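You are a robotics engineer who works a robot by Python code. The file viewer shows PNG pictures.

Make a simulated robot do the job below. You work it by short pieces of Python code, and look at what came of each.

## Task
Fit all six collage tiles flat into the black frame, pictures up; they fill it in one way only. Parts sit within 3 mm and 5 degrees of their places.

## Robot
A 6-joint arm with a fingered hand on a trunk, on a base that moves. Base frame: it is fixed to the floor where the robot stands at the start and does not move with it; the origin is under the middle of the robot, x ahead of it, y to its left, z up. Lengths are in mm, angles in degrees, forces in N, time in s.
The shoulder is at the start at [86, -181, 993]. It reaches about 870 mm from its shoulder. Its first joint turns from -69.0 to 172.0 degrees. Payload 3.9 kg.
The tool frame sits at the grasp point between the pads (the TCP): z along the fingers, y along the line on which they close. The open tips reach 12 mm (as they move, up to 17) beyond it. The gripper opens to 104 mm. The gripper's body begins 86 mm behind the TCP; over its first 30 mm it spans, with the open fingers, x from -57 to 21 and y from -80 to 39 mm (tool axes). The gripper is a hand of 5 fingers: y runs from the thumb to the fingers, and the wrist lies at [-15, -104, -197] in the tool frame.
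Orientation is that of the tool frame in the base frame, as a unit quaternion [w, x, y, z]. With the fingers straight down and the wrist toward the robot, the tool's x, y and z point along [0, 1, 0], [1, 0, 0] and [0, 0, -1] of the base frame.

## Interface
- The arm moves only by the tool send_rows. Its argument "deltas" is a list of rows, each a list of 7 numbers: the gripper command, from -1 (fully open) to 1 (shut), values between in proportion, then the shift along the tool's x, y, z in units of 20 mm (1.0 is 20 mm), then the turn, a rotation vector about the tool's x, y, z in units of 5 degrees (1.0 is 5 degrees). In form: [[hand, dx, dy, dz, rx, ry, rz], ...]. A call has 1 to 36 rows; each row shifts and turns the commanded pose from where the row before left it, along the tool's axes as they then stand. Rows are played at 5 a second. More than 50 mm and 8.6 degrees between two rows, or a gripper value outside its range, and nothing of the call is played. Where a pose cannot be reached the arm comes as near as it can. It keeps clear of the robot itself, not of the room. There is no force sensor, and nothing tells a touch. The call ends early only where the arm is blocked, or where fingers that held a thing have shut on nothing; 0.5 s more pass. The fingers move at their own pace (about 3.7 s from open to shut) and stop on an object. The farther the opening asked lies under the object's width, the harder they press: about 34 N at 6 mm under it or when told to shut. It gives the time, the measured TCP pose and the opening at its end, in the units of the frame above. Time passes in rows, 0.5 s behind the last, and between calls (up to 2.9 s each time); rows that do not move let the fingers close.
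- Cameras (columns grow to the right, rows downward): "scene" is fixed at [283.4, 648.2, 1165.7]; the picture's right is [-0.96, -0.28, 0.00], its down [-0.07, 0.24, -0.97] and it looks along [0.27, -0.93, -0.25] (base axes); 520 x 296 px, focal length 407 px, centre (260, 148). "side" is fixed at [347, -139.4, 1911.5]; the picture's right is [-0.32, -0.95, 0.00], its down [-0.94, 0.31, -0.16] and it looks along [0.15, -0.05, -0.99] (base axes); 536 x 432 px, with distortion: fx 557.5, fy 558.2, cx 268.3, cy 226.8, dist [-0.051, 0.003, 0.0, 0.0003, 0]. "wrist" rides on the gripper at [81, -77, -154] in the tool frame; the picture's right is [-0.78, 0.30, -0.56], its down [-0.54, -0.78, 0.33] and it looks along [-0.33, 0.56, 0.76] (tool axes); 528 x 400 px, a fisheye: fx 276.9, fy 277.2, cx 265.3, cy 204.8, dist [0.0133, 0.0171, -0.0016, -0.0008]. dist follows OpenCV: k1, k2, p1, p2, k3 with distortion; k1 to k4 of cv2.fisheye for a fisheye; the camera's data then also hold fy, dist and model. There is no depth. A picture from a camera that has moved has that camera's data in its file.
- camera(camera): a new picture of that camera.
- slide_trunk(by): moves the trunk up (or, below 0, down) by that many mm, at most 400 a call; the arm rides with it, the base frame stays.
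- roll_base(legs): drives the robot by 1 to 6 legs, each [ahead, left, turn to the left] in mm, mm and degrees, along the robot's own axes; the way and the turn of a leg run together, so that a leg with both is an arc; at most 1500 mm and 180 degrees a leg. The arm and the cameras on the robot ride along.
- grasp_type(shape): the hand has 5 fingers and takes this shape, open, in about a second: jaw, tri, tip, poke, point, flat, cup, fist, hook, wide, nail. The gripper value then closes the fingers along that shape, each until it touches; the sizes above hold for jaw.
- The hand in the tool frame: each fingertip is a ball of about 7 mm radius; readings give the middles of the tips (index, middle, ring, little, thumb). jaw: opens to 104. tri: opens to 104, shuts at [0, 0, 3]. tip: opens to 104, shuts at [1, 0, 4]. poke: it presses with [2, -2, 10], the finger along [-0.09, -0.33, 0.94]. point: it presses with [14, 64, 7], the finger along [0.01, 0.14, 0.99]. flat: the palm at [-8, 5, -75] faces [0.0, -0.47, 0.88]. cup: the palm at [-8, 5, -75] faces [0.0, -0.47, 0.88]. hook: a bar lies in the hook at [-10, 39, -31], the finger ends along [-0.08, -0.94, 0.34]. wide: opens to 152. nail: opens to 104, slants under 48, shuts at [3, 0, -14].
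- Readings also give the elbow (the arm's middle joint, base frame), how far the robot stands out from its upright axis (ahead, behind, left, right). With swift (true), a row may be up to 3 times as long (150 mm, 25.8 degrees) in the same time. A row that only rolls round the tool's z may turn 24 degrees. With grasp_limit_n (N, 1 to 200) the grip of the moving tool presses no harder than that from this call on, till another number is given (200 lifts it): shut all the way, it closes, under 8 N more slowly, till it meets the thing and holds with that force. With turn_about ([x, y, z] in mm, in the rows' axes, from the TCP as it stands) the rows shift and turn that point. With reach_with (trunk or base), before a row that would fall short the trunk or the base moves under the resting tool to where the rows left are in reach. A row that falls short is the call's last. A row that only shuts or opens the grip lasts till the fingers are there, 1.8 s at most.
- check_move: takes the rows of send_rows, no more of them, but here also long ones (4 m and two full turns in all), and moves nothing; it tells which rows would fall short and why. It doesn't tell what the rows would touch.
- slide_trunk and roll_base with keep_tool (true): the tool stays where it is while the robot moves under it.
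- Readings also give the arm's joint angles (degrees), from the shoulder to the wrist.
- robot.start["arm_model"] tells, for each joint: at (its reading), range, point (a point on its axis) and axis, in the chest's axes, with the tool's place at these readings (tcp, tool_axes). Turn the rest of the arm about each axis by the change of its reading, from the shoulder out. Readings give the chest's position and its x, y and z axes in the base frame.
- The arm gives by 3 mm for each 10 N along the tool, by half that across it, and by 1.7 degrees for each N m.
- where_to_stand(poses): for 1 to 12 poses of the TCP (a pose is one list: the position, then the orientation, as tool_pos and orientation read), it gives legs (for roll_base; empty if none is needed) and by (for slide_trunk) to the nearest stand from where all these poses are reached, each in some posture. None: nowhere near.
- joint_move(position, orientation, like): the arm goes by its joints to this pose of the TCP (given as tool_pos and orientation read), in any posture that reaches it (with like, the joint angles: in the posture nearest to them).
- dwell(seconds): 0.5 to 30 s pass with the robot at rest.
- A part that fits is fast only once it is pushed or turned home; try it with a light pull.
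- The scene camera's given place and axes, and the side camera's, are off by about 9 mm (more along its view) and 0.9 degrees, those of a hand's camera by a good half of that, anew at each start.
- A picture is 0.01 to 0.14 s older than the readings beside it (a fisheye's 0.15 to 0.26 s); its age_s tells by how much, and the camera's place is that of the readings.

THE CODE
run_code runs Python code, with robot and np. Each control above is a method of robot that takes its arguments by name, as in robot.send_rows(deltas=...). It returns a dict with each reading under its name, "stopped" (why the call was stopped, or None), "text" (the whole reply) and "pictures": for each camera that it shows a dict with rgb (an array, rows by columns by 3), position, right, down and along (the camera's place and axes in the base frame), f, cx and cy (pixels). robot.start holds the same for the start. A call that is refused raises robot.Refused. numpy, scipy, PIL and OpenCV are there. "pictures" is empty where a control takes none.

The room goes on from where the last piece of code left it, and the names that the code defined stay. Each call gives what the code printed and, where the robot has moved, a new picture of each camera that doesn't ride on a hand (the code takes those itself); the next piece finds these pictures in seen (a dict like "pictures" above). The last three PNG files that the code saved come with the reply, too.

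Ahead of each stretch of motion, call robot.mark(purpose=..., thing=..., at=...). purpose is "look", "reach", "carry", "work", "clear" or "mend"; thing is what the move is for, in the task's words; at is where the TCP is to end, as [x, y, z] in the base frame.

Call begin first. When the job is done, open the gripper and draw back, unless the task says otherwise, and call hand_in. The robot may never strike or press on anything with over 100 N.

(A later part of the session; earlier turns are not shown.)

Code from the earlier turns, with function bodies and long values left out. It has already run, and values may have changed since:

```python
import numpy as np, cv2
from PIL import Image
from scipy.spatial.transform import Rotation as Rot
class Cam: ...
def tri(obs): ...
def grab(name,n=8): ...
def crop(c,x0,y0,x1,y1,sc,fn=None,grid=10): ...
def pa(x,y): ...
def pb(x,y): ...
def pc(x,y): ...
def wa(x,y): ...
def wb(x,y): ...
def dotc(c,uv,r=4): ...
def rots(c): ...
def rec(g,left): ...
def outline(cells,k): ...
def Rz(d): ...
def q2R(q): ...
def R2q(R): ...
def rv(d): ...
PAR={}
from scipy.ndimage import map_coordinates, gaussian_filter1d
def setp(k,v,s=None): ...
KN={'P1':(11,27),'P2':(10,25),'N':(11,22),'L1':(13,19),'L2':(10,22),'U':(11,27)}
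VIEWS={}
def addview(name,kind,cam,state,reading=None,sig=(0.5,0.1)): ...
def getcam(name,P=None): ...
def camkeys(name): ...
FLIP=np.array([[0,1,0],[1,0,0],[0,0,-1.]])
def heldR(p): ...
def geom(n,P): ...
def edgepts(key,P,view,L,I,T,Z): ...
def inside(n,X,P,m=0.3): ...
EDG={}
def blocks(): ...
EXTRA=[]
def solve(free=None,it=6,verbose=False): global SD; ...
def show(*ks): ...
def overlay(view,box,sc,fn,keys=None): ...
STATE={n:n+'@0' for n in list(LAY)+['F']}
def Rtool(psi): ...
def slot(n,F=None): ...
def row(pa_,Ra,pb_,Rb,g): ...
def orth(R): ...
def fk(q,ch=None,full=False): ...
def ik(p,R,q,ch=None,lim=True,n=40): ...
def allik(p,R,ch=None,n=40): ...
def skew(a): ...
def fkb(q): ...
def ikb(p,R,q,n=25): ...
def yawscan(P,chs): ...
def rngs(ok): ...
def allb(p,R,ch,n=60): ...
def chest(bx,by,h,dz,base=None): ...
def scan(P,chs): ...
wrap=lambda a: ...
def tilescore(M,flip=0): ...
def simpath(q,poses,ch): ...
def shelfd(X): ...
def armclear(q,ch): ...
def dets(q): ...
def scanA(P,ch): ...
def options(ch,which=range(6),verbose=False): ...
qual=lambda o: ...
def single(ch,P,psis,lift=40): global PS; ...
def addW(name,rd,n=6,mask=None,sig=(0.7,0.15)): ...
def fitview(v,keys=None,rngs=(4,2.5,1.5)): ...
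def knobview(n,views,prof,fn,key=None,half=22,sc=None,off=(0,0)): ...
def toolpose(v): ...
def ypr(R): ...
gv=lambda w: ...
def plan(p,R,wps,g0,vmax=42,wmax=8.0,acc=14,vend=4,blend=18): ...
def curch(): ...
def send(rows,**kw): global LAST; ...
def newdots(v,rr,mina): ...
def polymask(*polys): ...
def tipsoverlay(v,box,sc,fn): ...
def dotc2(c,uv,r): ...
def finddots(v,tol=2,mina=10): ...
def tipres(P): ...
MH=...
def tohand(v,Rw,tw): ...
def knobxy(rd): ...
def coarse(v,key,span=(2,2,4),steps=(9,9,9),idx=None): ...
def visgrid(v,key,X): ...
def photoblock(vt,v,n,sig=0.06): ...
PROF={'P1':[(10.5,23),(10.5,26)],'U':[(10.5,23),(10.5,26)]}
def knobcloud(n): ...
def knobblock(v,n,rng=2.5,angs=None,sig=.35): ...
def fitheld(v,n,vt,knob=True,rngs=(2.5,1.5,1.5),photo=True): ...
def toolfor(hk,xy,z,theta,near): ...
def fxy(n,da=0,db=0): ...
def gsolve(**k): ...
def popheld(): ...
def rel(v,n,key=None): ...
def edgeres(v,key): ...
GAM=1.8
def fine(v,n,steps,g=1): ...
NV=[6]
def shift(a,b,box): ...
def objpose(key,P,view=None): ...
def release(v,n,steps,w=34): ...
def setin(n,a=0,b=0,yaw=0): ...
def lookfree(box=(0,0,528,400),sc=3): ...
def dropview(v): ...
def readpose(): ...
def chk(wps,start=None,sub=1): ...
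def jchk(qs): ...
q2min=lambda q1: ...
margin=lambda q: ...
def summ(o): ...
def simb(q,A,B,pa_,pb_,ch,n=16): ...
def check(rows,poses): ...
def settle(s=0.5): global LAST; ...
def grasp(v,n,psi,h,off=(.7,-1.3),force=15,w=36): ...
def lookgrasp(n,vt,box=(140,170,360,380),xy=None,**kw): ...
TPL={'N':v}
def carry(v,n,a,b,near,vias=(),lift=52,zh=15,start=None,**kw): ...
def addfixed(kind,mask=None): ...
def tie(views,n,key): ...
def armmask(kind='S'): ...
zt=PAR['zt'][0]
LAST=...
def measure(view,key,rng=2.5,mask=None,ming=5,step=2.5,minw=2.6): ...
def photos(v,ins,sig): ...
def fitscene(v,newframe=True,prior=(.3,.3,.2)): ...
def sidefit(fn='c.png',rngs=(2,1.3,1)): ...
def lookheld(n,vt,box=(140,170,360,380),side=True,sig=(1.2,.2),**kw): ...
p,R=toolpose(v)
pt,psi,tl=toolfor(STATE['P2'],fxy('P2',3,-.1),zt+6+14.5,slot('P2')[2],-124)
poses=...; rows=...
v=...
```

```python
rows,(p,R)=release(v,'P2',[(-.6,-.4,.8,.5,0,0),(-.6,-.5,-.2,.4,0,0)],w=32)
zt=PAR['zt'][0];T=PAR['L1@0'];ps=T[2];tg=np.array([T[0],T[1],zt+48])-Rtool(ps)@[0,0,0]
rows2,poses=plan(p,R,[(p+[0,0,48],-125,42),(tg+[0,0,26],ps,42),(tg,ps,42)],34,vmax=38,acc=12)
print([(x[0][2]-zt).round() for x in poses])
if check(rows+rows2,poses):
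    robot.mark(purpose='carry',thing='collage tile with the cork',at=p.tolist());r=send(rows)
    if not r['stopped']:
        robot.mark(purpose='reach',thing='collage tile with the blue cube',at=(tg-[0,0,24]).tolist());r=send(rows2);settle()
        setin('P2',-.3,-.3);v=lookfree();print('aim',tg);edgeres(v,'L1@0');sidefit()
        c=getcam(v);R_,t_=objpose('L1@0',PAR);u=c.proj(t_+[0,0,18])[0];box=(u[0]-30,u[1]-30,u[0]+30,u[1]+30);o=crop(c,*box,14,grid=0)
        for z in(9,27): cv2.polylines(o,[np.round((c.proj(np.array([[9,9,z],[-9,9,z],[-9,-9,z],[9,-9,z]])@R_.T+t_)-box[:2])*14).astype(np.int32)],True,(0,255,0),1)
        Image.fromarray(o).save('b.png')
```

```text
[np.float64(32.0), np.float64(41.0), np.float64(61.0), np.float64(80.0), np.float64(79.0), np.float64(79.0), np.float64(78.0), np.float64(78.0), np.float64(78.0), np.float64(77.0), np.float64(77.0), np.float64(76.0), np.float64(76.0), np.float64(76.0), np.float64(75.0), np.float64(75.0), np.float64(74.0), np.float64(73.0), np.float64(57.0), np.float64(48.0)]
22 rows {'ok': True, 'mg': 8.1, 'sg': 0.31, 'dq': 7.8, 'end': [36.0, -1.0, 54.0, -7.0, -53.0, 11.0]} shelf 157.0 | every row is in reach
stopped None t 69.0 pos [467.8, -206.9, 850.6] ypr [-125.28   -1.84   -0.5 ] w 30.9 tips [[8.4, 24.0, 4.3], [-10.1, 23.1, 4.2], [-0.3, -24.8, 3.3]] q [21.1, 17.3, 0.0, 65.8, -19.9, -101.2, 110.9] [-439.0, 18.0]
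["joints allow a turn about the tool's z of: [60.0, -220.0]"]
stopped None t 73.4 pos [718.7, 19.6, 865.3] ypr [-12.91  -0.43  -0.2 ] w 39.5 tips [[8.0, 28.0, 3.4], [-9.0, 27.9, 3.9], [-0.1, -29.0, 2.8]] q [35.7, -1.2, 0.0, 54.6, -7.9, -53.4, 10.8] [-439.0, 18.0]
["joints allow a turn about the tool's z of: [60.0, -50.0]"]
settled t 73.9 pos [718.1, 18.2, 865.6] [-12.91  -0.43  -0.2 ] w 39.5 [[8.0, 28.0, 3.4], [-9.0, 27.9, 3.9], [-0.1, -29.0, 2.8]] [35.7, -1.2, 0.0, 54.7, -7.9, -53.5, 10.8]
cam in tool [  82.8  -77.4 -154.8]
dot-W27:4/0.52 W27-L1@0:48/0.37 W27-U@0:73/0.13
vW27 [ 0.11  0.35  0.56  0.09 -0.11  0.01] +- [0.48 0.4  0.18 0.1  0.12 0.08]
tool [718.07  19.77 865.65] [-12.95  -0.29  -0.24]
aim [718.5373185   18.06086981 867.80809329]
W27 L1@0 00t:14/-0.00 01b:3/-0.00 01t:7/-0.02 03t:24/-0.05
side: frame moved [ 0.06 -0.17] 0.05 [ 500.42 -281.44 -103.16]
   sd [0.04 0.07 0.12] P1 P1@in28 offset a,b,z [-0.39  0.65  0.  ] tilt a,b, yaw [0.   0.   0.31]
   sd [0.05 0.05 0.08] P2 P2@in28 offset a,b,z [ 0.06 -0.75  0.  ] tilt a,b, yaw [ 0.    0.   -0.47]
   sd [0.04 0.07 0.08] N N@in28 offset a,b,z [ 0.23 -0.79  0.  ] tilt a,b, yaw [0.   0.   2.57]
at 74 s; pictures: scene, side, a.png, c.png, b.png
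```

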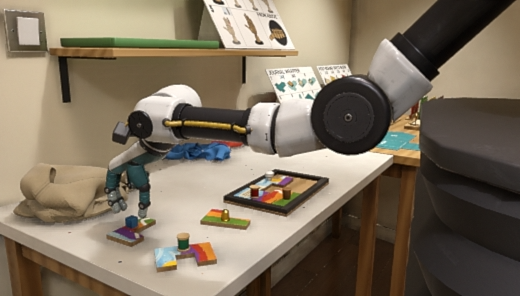

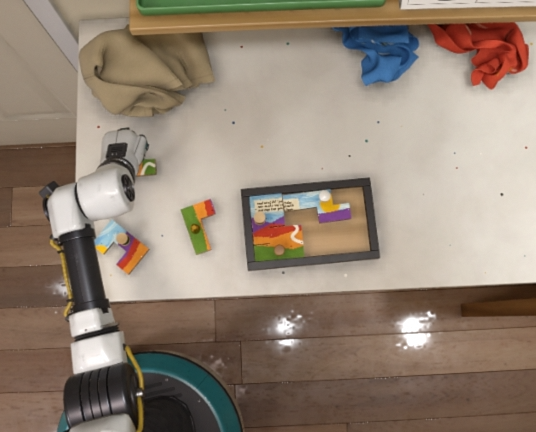

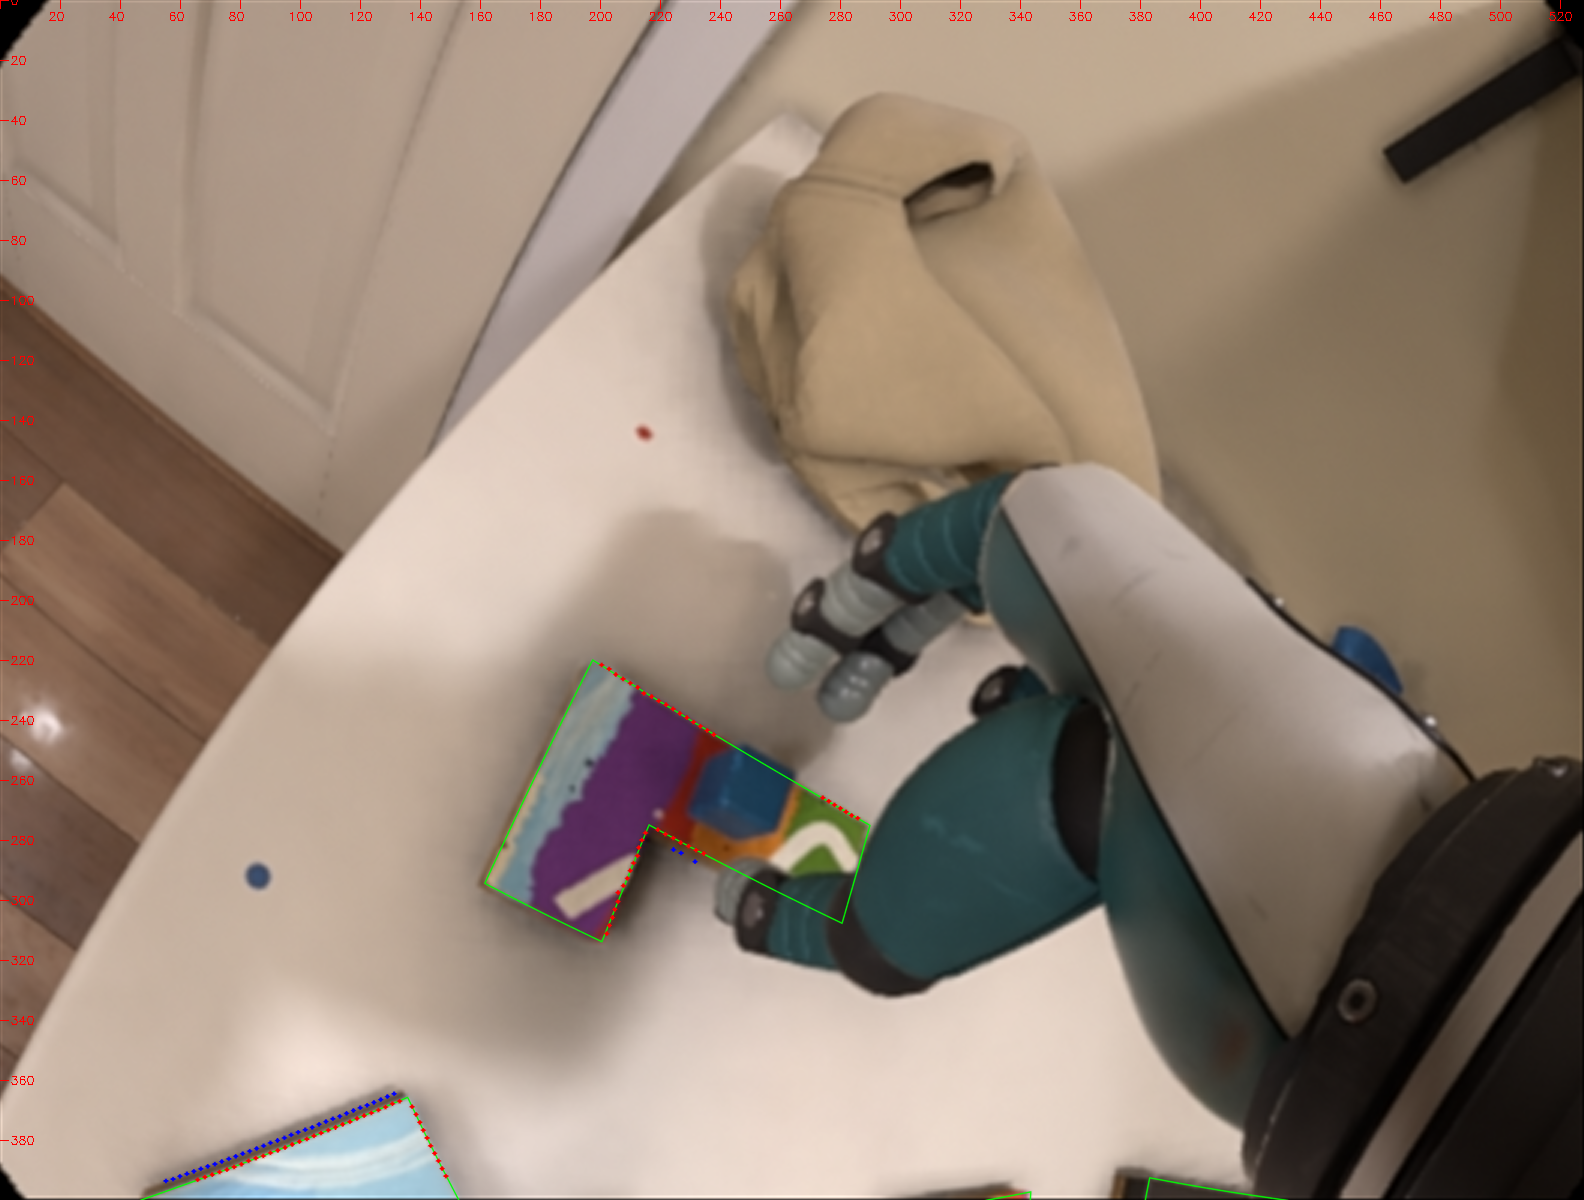

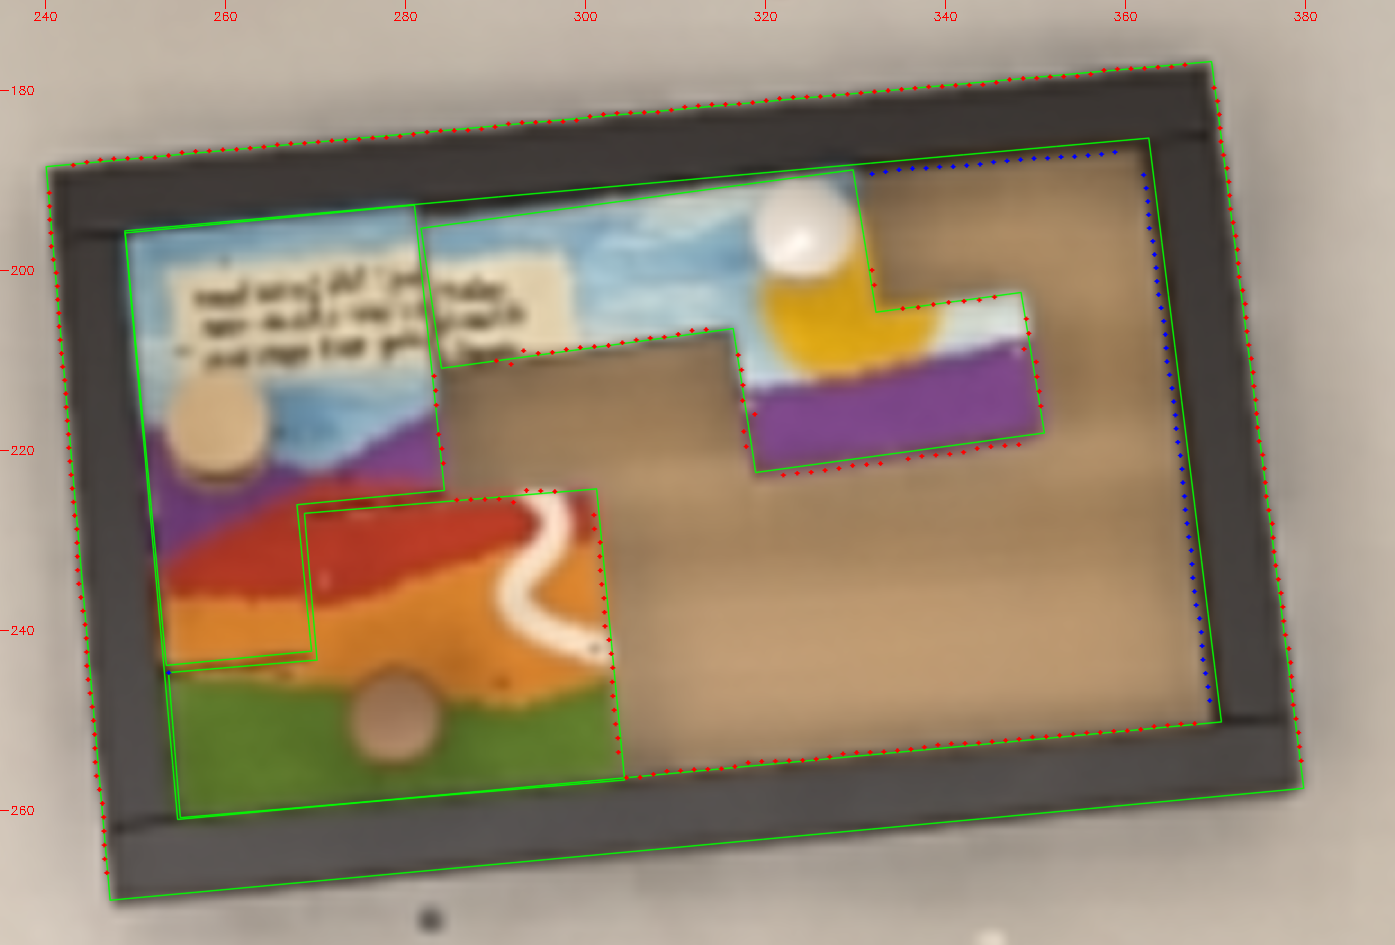

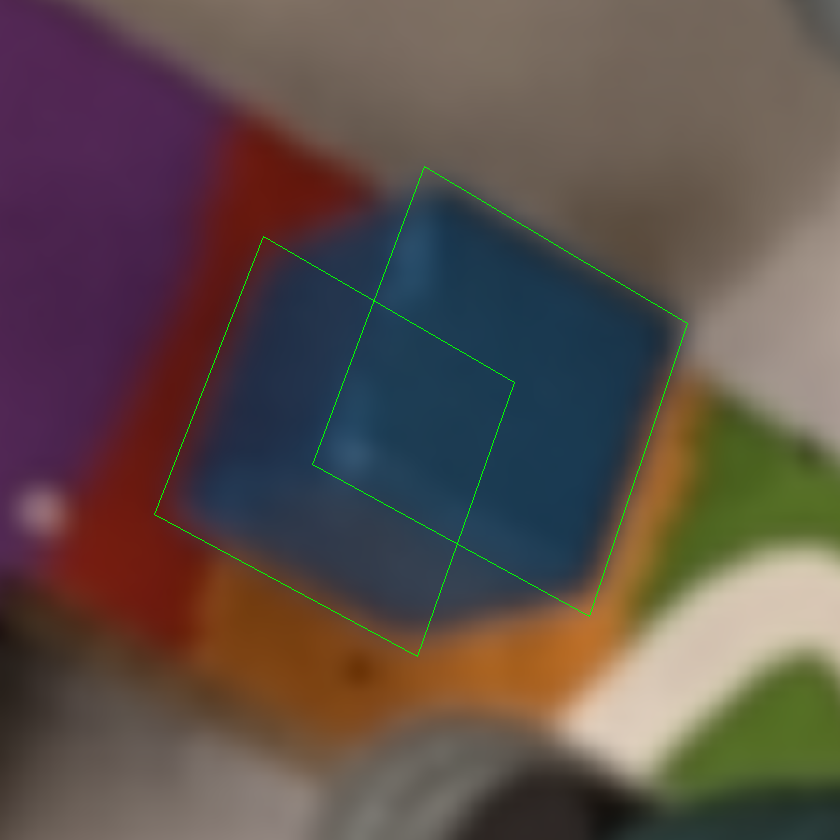

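```python
TPL['L1']=v;KN['L1']=(10.5,18)
robot.mark(purpose='reach',thing='collage tile with the blue cube',at=[718.5,18,844])
grasp(v,'L1',PAR['L1@0'][2],24.3,off=(-.3,0),force=6,w=32);v=lookgrasp('L1',TPL['L1'],xy=(-.3,0));edgeres(v,STATE['L1'])
```

```text
3 rows {'ok': True, 'mg': 22.1, 'sg': 0.27, 'dq': 2.6, 'end': [37.0, -1.0, 48.0, -7.0, -49.0, 11.0]} shelf 173.0 | every row is in reach
stopped None t 76.5 pos [719.7, 18.2, 843.7] ypr [-13.07  -0.23   0.11] w 15.7 tips [[7.9, 12.9, 3.0], [-8.0, 12.3, 3.8], [1.0, -16.7, 3.2]] q [36.6, -1.0, 0.0, 49.0, -8.1, -48.8, 11.5] [-439.0, 18.0]
["joints allow a turn about the tool's z of: [50.0, -40.0]"]
aim [718.6  18.4 844.1]
cam in tool [  81.9  -79.3 -153.1]
dot-W29:4/0.27 W29-U@0:55/0.26
vW29 [ 0.91 -0.6  -0.52 -0.06  0.03 -0.11] +- [0.53 0.49 0.2  0.11 0.16 0.12]
before closing [-0.58  0.18 24.31  0.36  0.07 -0.2 ] tips (array([ 0.46209003, -0.97038585]), np.float64(15.73880898847296))
[-0.5 -1.5  0.   0.   0.  -1. ]
W29-L1@h29:42/0.40 photo-W29-L1@h29:8358/0.09
L1@h29 [-0.44 -1.32 23.94  0.42  0.23 -1.03] +- [0.09 0.11 0.16 0.24 0.22 0.07]
tool [718.5   18.83 844.11] [-12.95  -0.37   0.02]
W29 L1@h29 00t:16/0.03 01b:6/-0.00 01t:5/-0.10 03t:15/-0.09
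at 77 s; pictures: scene, side, b.png
```

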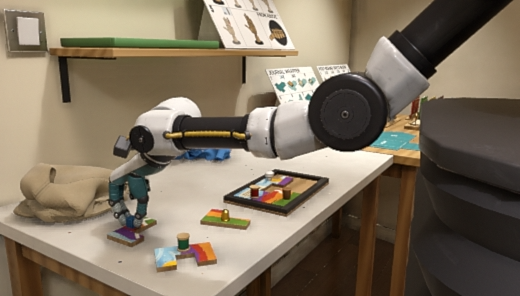

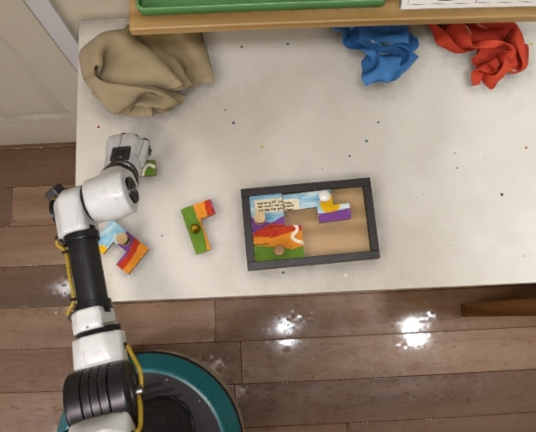

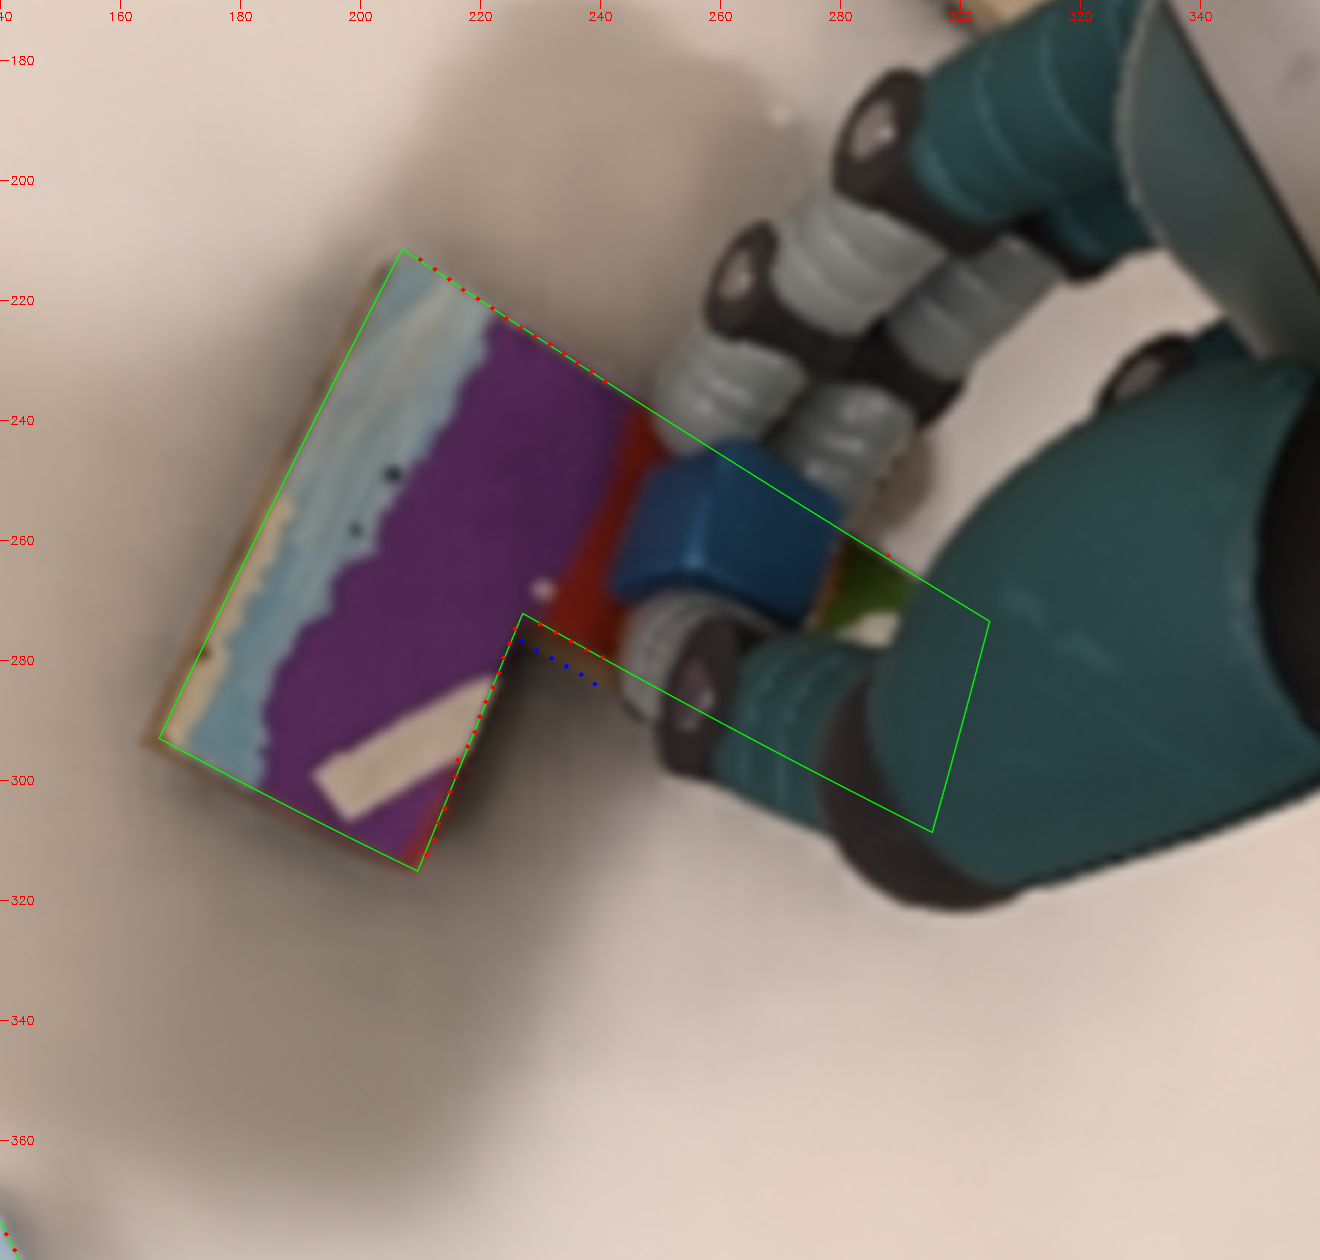

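```python
def toolfor2(n,x,near):
    x=np.r_[x,np.zeros(6-len(x))];h=PAR[STATE[n]];s=slot(n);Rf=Rz(s[2]);Rt=Rf@rv(x[3:])@heldR(h).T
    pt=np.array([s[0],s[1],PAR['zt'][0]+PAR['Fh'][0]])+Rf@x[:3]-Rt@h[:3];psi=near+wrap(ypr(Rt)[0]-near)
    return pt,psi,np.degrees(Rot.from_matrix(Rt@FLIP.T@Rz(-psi)).as_rotvec())
def carry(v,n,x,near,lift=55,**kw):
    p,R=toolpose(v);zt=PAR['zt'][0];pt,psi,tl=toolfor2(n,x,near);ps0=ypr(R)[0];top=zt+PAR[STATE[n]][2]+lift
    rows,poses=plan(p,R,[([p[0],p[1],top],ps0,0),([pt[0],pt[1],top],psi,0,tl),(pt,psi,0,tl)],0,**{'vmax':38,'acc':10,**kw});print('to',pt.round(1),round(psi,1),tl.round(1));return rows,poses
def tileclear(n,poses):
    """least distance between the held tile's underside and the other knobs along a path"""
    h=PAR[STATE[n]];V=geom(n,PAR)[0][0];Q=np.concatenate([np.linspace(V[i-1],V[i],15) for i in range(len(V))]);Q=np.c_[Q,np.zeros(len(Q))];d={}
    for m,k in STATE.items():
        if m in('F',n):continue
        _,t=objpose(k,PAR);X=np.concatenate([(Q@(R@heldR(h)).T+p+R@h[:3]) for p,R in poses])-t
        d[m]=round(float(np.hypot(np.maximum(np.hypot(X[:,0],X[:,1])-KN[m][0],0),np.maximum(X[:,2]-9-KN[m][1],0)).min()))
    return d
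rows,poses=carry(v,'L1',(.4,-5,20,-8,0,0),-103);print(tileclear('L1',poses))
if check(rows,poses) and min(tileclear('L1',poses).values())>=7:
    robot.mark(purpose='carry',thing='collage tile with the blue cube',at=toolfor2('L1',(0,0,0),-103)[0].tolist());r=send(rows);settle()
    v=lookheld('L1',TPL['L1'],box=(110,140,360,390));edgeres(v,STATE['L1'])
```

```text
to [ 483.5 -279.1  869.5] -102.1 [ 1.7  8.2 -0. ]
{'P1': 12, 'P2': 22, 'N': 15, 'L2': 34, 'U': 75}
17 rows {'ok': True, 'mg': 22.1, 'sg': 0.27, 'dq': 7.0, 'end': [28.0, 24.0, 54.0, -16.0, -88.0, 83.0]} shelf 144.0 | every row is in reach
stopped None t 80.3 pos [482.5, -277.9, 869.4] ypr [-102.31    2.04    8.2 ] w 15.1 tips [[9.5, 13.3, 3.6], [-8.1, 13.0, 3.5], [1.0, -16.7, 3.2]] q [27.4, 24.4, 0.0, 55.9, -15.9, -89.7, 82.6] [-439.0, 18.0]
["joints allow a turn about the tool's z of: [30.0, -130.0]"]
settled t 80.8 pos [482.3, -277.9, 869.5] [-102.31    2.04    8.2 ] w 15.1 [[9.5, 13.3, 3.6], [-8.1, 13.0, 3.5], [1.0, -16.7, 3.2]] [27.3, 24.4, 0.0, 56.0, -15.9, -89.7, 82.6]
side: frame moved [0.05 0.06] -0.05 [ 500.47 -281.5  -103.2 ]
   sd [2. 2. 2.] P1 P1@in30 offset a,b,z [-0.45  0.5   0.  ] tilt a,b, yaw [0.   0.   0.36]
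   sd [0.08 0.13 0.17] P2 P2@in30 offset a,b,z [-0.94 -0.86  0.  ] tilt a,b, yaw [0.   0.   0.57]
   sd [0.46 0.57 0.8 ] N N@in30 offset a,b,z [ 0.71 -0.66  0.  ] tilt a,b, yaw [0.   0.   2.65]
cam in tool [  80.3  -77.1 -153.5]
W31-L1@h31:82/0.42 photo-W31-L1@h31:8376/0.14
L1@h31 [-0.14 -1.49 24.08  0.69 -0.04 -0.85] +- [0.08 0.1  0.15 0.24 0.22 0.07]
dot-W31:14/0.91 W31-P1@in31:10/0.55 W31-P2@in31:27/0.35 W31-N@in31:75/0.70 W31-F@31:154/0.47 photo-W31-P1@in31:6222/0.40 photo-W31-P2@in31:13041/0.31 photo-W31-N@in31:10338/0.51
vW31 [-0.   -1.12 -0.32 -0.24 -0.05  0.07] +- [0.17 0.13 0.08 0.02 0.04 0.03]
frame moved [ 0.08 -0.26] 0.18
P1 P1@in31 offset a,b,z [-0.46  0.61  0.  ] tilt a,b, yaw [0.   0.   0.19]
P2 P2@in31 offset a,b,z [-0.98 -0.33  0.  ] tilt a,b, yaw [ 0.    0.   -0.14]
N N@in31 offset a,b,z [ 0.48 -0.39  0.  ] tilt a,b, yaw [0.  0.  2.5]
L1 L1@h31 offset a,b,z [-1.06 -6.61 20.01] tilt a,b, yaw [-7.91  0.26 -0.18]
tool [ 481.71 -277.81  869.62] [-102.36    2.24    8.31]
W31 L1@h31 00t:16/-0.11 01b:6/0.08 01t:5/0.01 03t:13/-0.09 04b:8/0.18 04t:34/-0.03
at 81 s; pictures: scene, side, b.png
```

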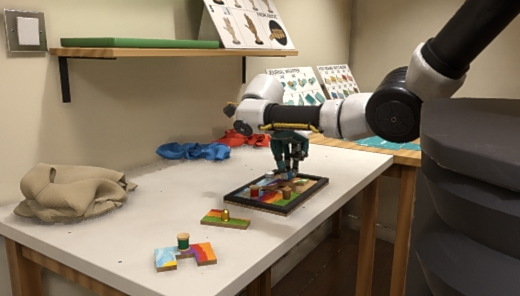

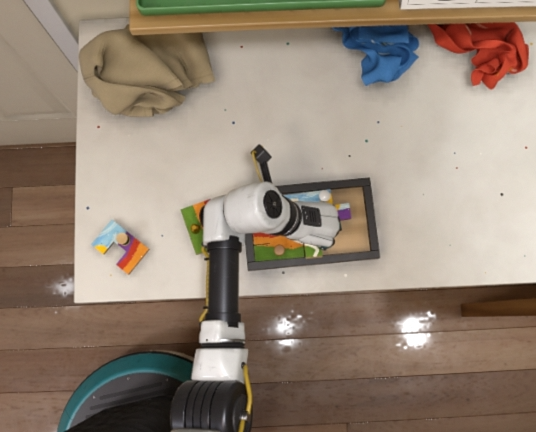

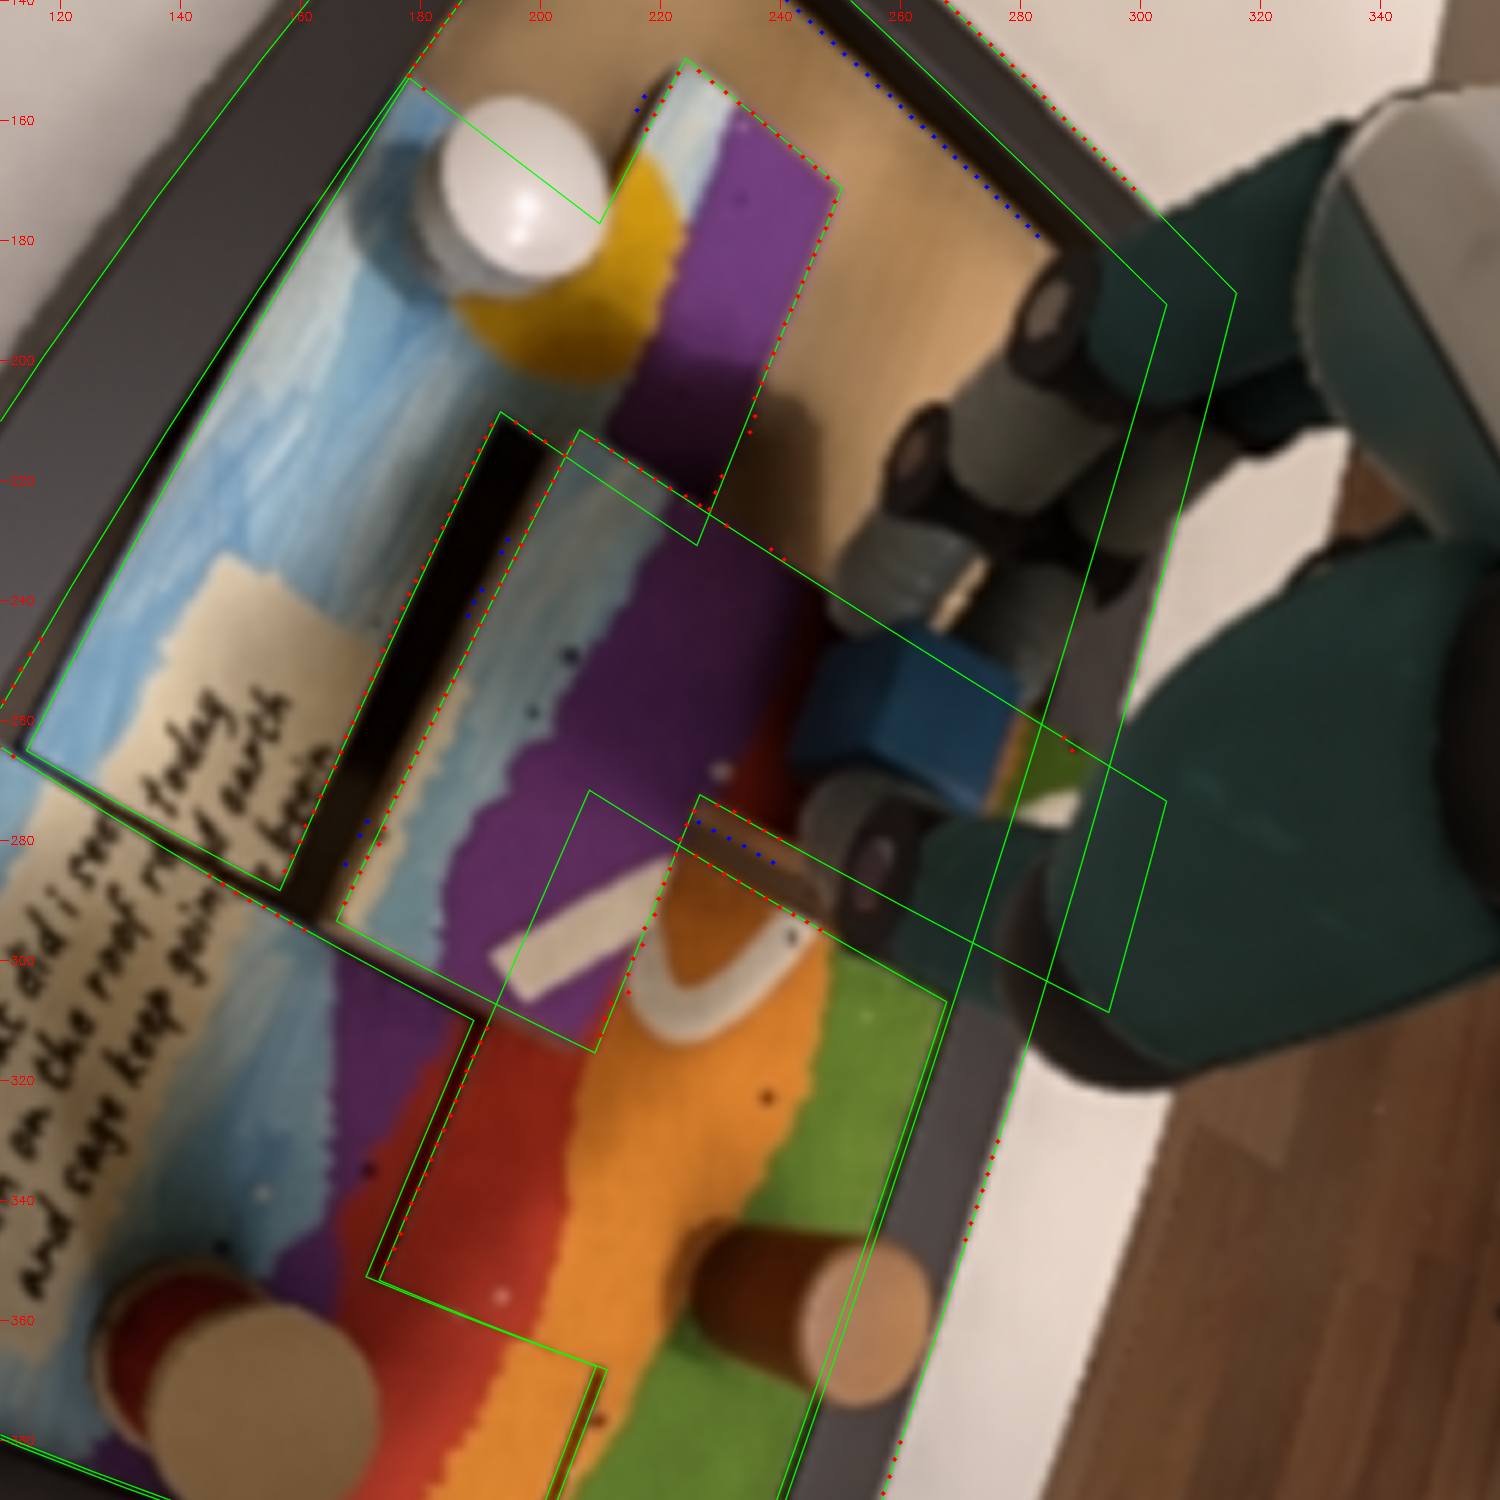

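```python
rows,poses=fine(v,'L1',[(.2,-6,17.5,-8,0,0),(.4,-5.5,14,-8,0,0),(.4,-4.8,12.4,-8,0,0),(.3,-2.8,12.4,-8,0,0),(.2,-.6,12.3,-8,0,0),(.1,1.3,12,-7.5,0,0)])
if check(rows,poses):
    robot.mark(purpose='carry',thing='collage tile with the blue cube',at=toolfor2('L1',(0,0,0),-103)[0].tolist())
    r=send(rows);settle();print('aim',poses[-1][0].round(2),ypr(poses[-1][1]))
    PAR[STATE['N']]=np.array([*fxy('N',0,.5),slot('N')[2]+.3]);fitscene.__defaults__=(True,(1,1,1))
    v=lookheld('L1',TPL['L1'],box=(100,130,360,390),side=False)
```

```text
6 rows {'ok': True, 'mg': 27.2, 'sg': 0.25, 'dq': 2.2, 'end': [30.0, 24.0, 49.0, -17.0, -85.0, 83.0]} shelf 161.0 | every row is in reach
stopped None t 82.2 pos [488.9, -281.9, 862.5] ypr [-102.31    1.81    8.22] w 13.0 tips [[8.4, 13.0, 5.4], [-9.6, 12.7, 3.9], [1.0, -16.7, 3.2]] q [29.5, 23.7, 0.0, 51.1, -17.3, -86.7, 83.2] [-439.0, 18.0]
["joints allow a turn about the tool's z of: [20.0, -130.0]"]
settled t 82.7 pos [489.1, -281.4, 861.6] [-102.31    1.7     8.23] w 12.7 [[8.4, 13.0, 5.4], [-9.6, 12.7, 3.9], [1.0, -16.7, 3.2]] [29.7, 23.7, 0.0, 50.7, -17.4, -86.5, 83.3]
aim [ 489.02 -280.57  861.65] [-102.17    1.88    7.98]
cam in tool [  80.7  -76.5 -154.4]
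W32-L1@h32:69/0.43 photo-W32-L1@h32:8394/0.15
L1@h32 [-0.61 -1.78 24.65 -0.48  2.44 -1.38] +- [0.08 0.11 0.17 0.26 0.21 0.07]
dot-W32:10/0.75 W32-P1@in32:35/0.52 W32-P2@in32:28/0.29 W32-N@in32:34/0.42 W32-F@32:137/0.22 photo-W32-P1@in32:5544/0.38 photo-W32-P2@in32:13812/0.27 photo-W32-N@in32:10314/0.53
vW32 [ 0.29  0.23  0.16 -0.11 -0.02 -0.06] +- [0.2  0.16 0.11 0.03 0.04 0.03]
frame moved [ 0.31 -0.35] 0.08
P1 P1@in32 offset a,b,z [-1.12  0.71  0.  ] tilt a,b, yaw [0.   0.   0.14]
P2 P2@in32 offset a,b,z [-1.58 -0.27  0.  ] tilt a,b, yaw [ 0.    0.   -0.25]
N N@in32 offset a,b,z [0.67 0.21 0.  ] tilt a,b, yaw [0.  0.  0.4]
L1 L1@h32 offset a,b,z [ 0.42  0.31 11.72] tilt a,b, yaw [-8.94  2.3  -0.97]
tool [ 488.14 -281.27  861.85] [-102.35    1.82    8.22]
at 83 s; pictures: scene, side, b.png
```

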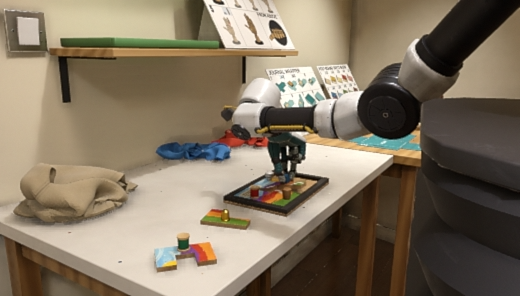

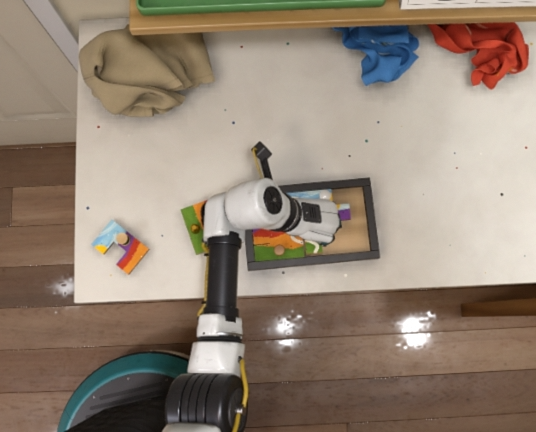

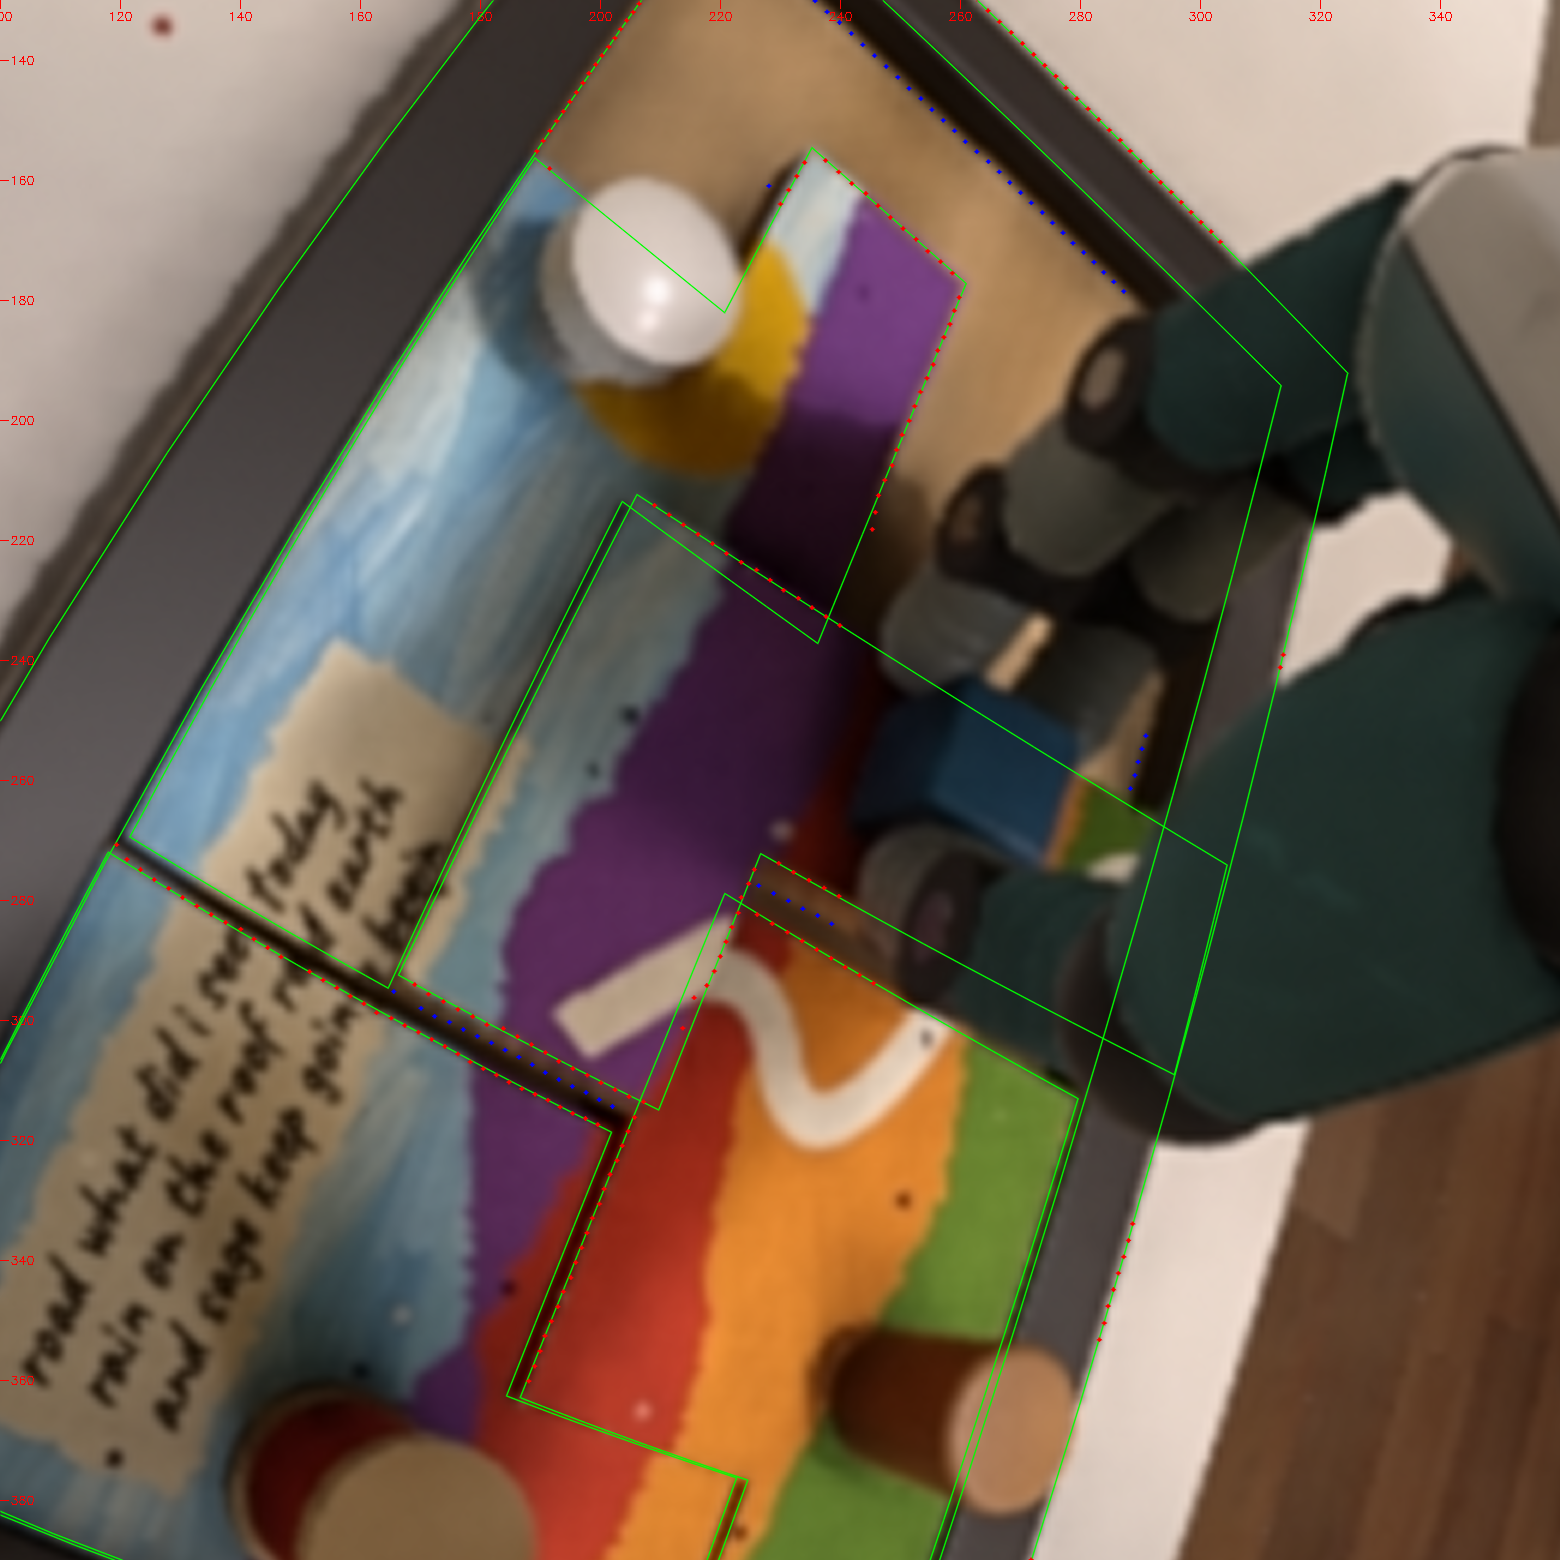

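```python
rows,poses=fine(v,'L1',[(-.2,.45,11,-6.2,1.6,-.55),(-.5,.5,9.3,-3.2,1.1,-.25),(-.6,.45,6.5,-1.2,.8,-.2),(-.8,.35,3.3,-.4,.7,-.2),(-1.0,.3,1.0,-.3,.7,-.2)])
if check(rows,poses):
    r=send(rows);settle();print('aim',poses[-1][0].round(2),ypr(poses[-1][1]))
    v=lookheld('L1',TPL['L1'],box=(100,130,360,390),side=False)
```

```text
5 rows {'ok': True, 'mg': 29.9, 'sg': 0.24, 'dq': 4.8, 'end': [21.0, 24.0, 60.0, -16.0, -82.0, 90.0]} shelf 161.0 | every row is in reach
stopped None t 84.1 pos [484.9, -278.1, 850.7] ypr [-101.82   -1.81    0.3 ] w 13.2 tips [[9.5, 13.1, 4.2], [-9.6, 12.7, 3.9], [1.0, -16.7, 3.2]] q [20.7, 24.4, 0.0, 61.4, -16.4, -82.5, 90.1] [-439.0, 18.0]
["joints allow a turn about the tool's z of: [40.0, -140.0]"]
settled t 84.6 pos [484.8, -278.0, 850.8] [-101.82   -1.81    0.3 ] w 13.2 [[9.5, 13.1, 4.2], [-9.6, 12.7, 3.9], [1.0, -16.7, 3.2]] [20.7, 24.4, 0.0, 61.5, -16.4, -82.6, 90.1]
aim [ 485.02 -278.36  851.53] [-101.75   -1.74    0.16]
cam in tool [  81.3  -75.6 -154.6]
W33-L1@h33:5/1.11 photo-W33-L1@h33:8376/0.28
L1@h33 [-0.43 -1.52 24.23 -0.17  1.09 -1.67] +- [0.1  0.13 0.18 0.3  0.28 0.08]
dot-W33:14/0.58 W33-P1@in33:19/0.39 W33-P2@in33:23/0.62 W33-N@in33:48/0.34 W33-F@33:239/0.29 photo-W33-P1@in33:5688/0.42 photo-W33-P2@in33:11688/0.29 photo-W33-N@in33:10953/0.36
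vW33 [-0.87  0.64  0.14 -0.1   0.17 -0.05] +- [0.19 0.16 0.09 0.02 0.04 0.03]
frame moved [-0.01  0.49] -0.16
P1 P1@in33 offset a,b,z [-0.57  0.21  0.  ] tilt a,b, yaw [0.   0.   0.33]
P2 P2@in33 offset a,b,z [-0.97 -0.64  0.  ] tilt a,b, yaw [ 0.   0.  -0.1]
N N@in33 offset a,b,z [0.91 0.47 0.  ] tilt a,b, yaw [ 0.    0.   -0.25]
L1 L1@h33 offset a,b,z [-0.45 -0.41  0.54] tilt a,b, yaw [-0.21 -0.71 -0.43]
tool [ 484.68 -278.52  850.65] [-101.86   -1.74    0.43]
at 85 s; pictures: scene, side, b.png
```

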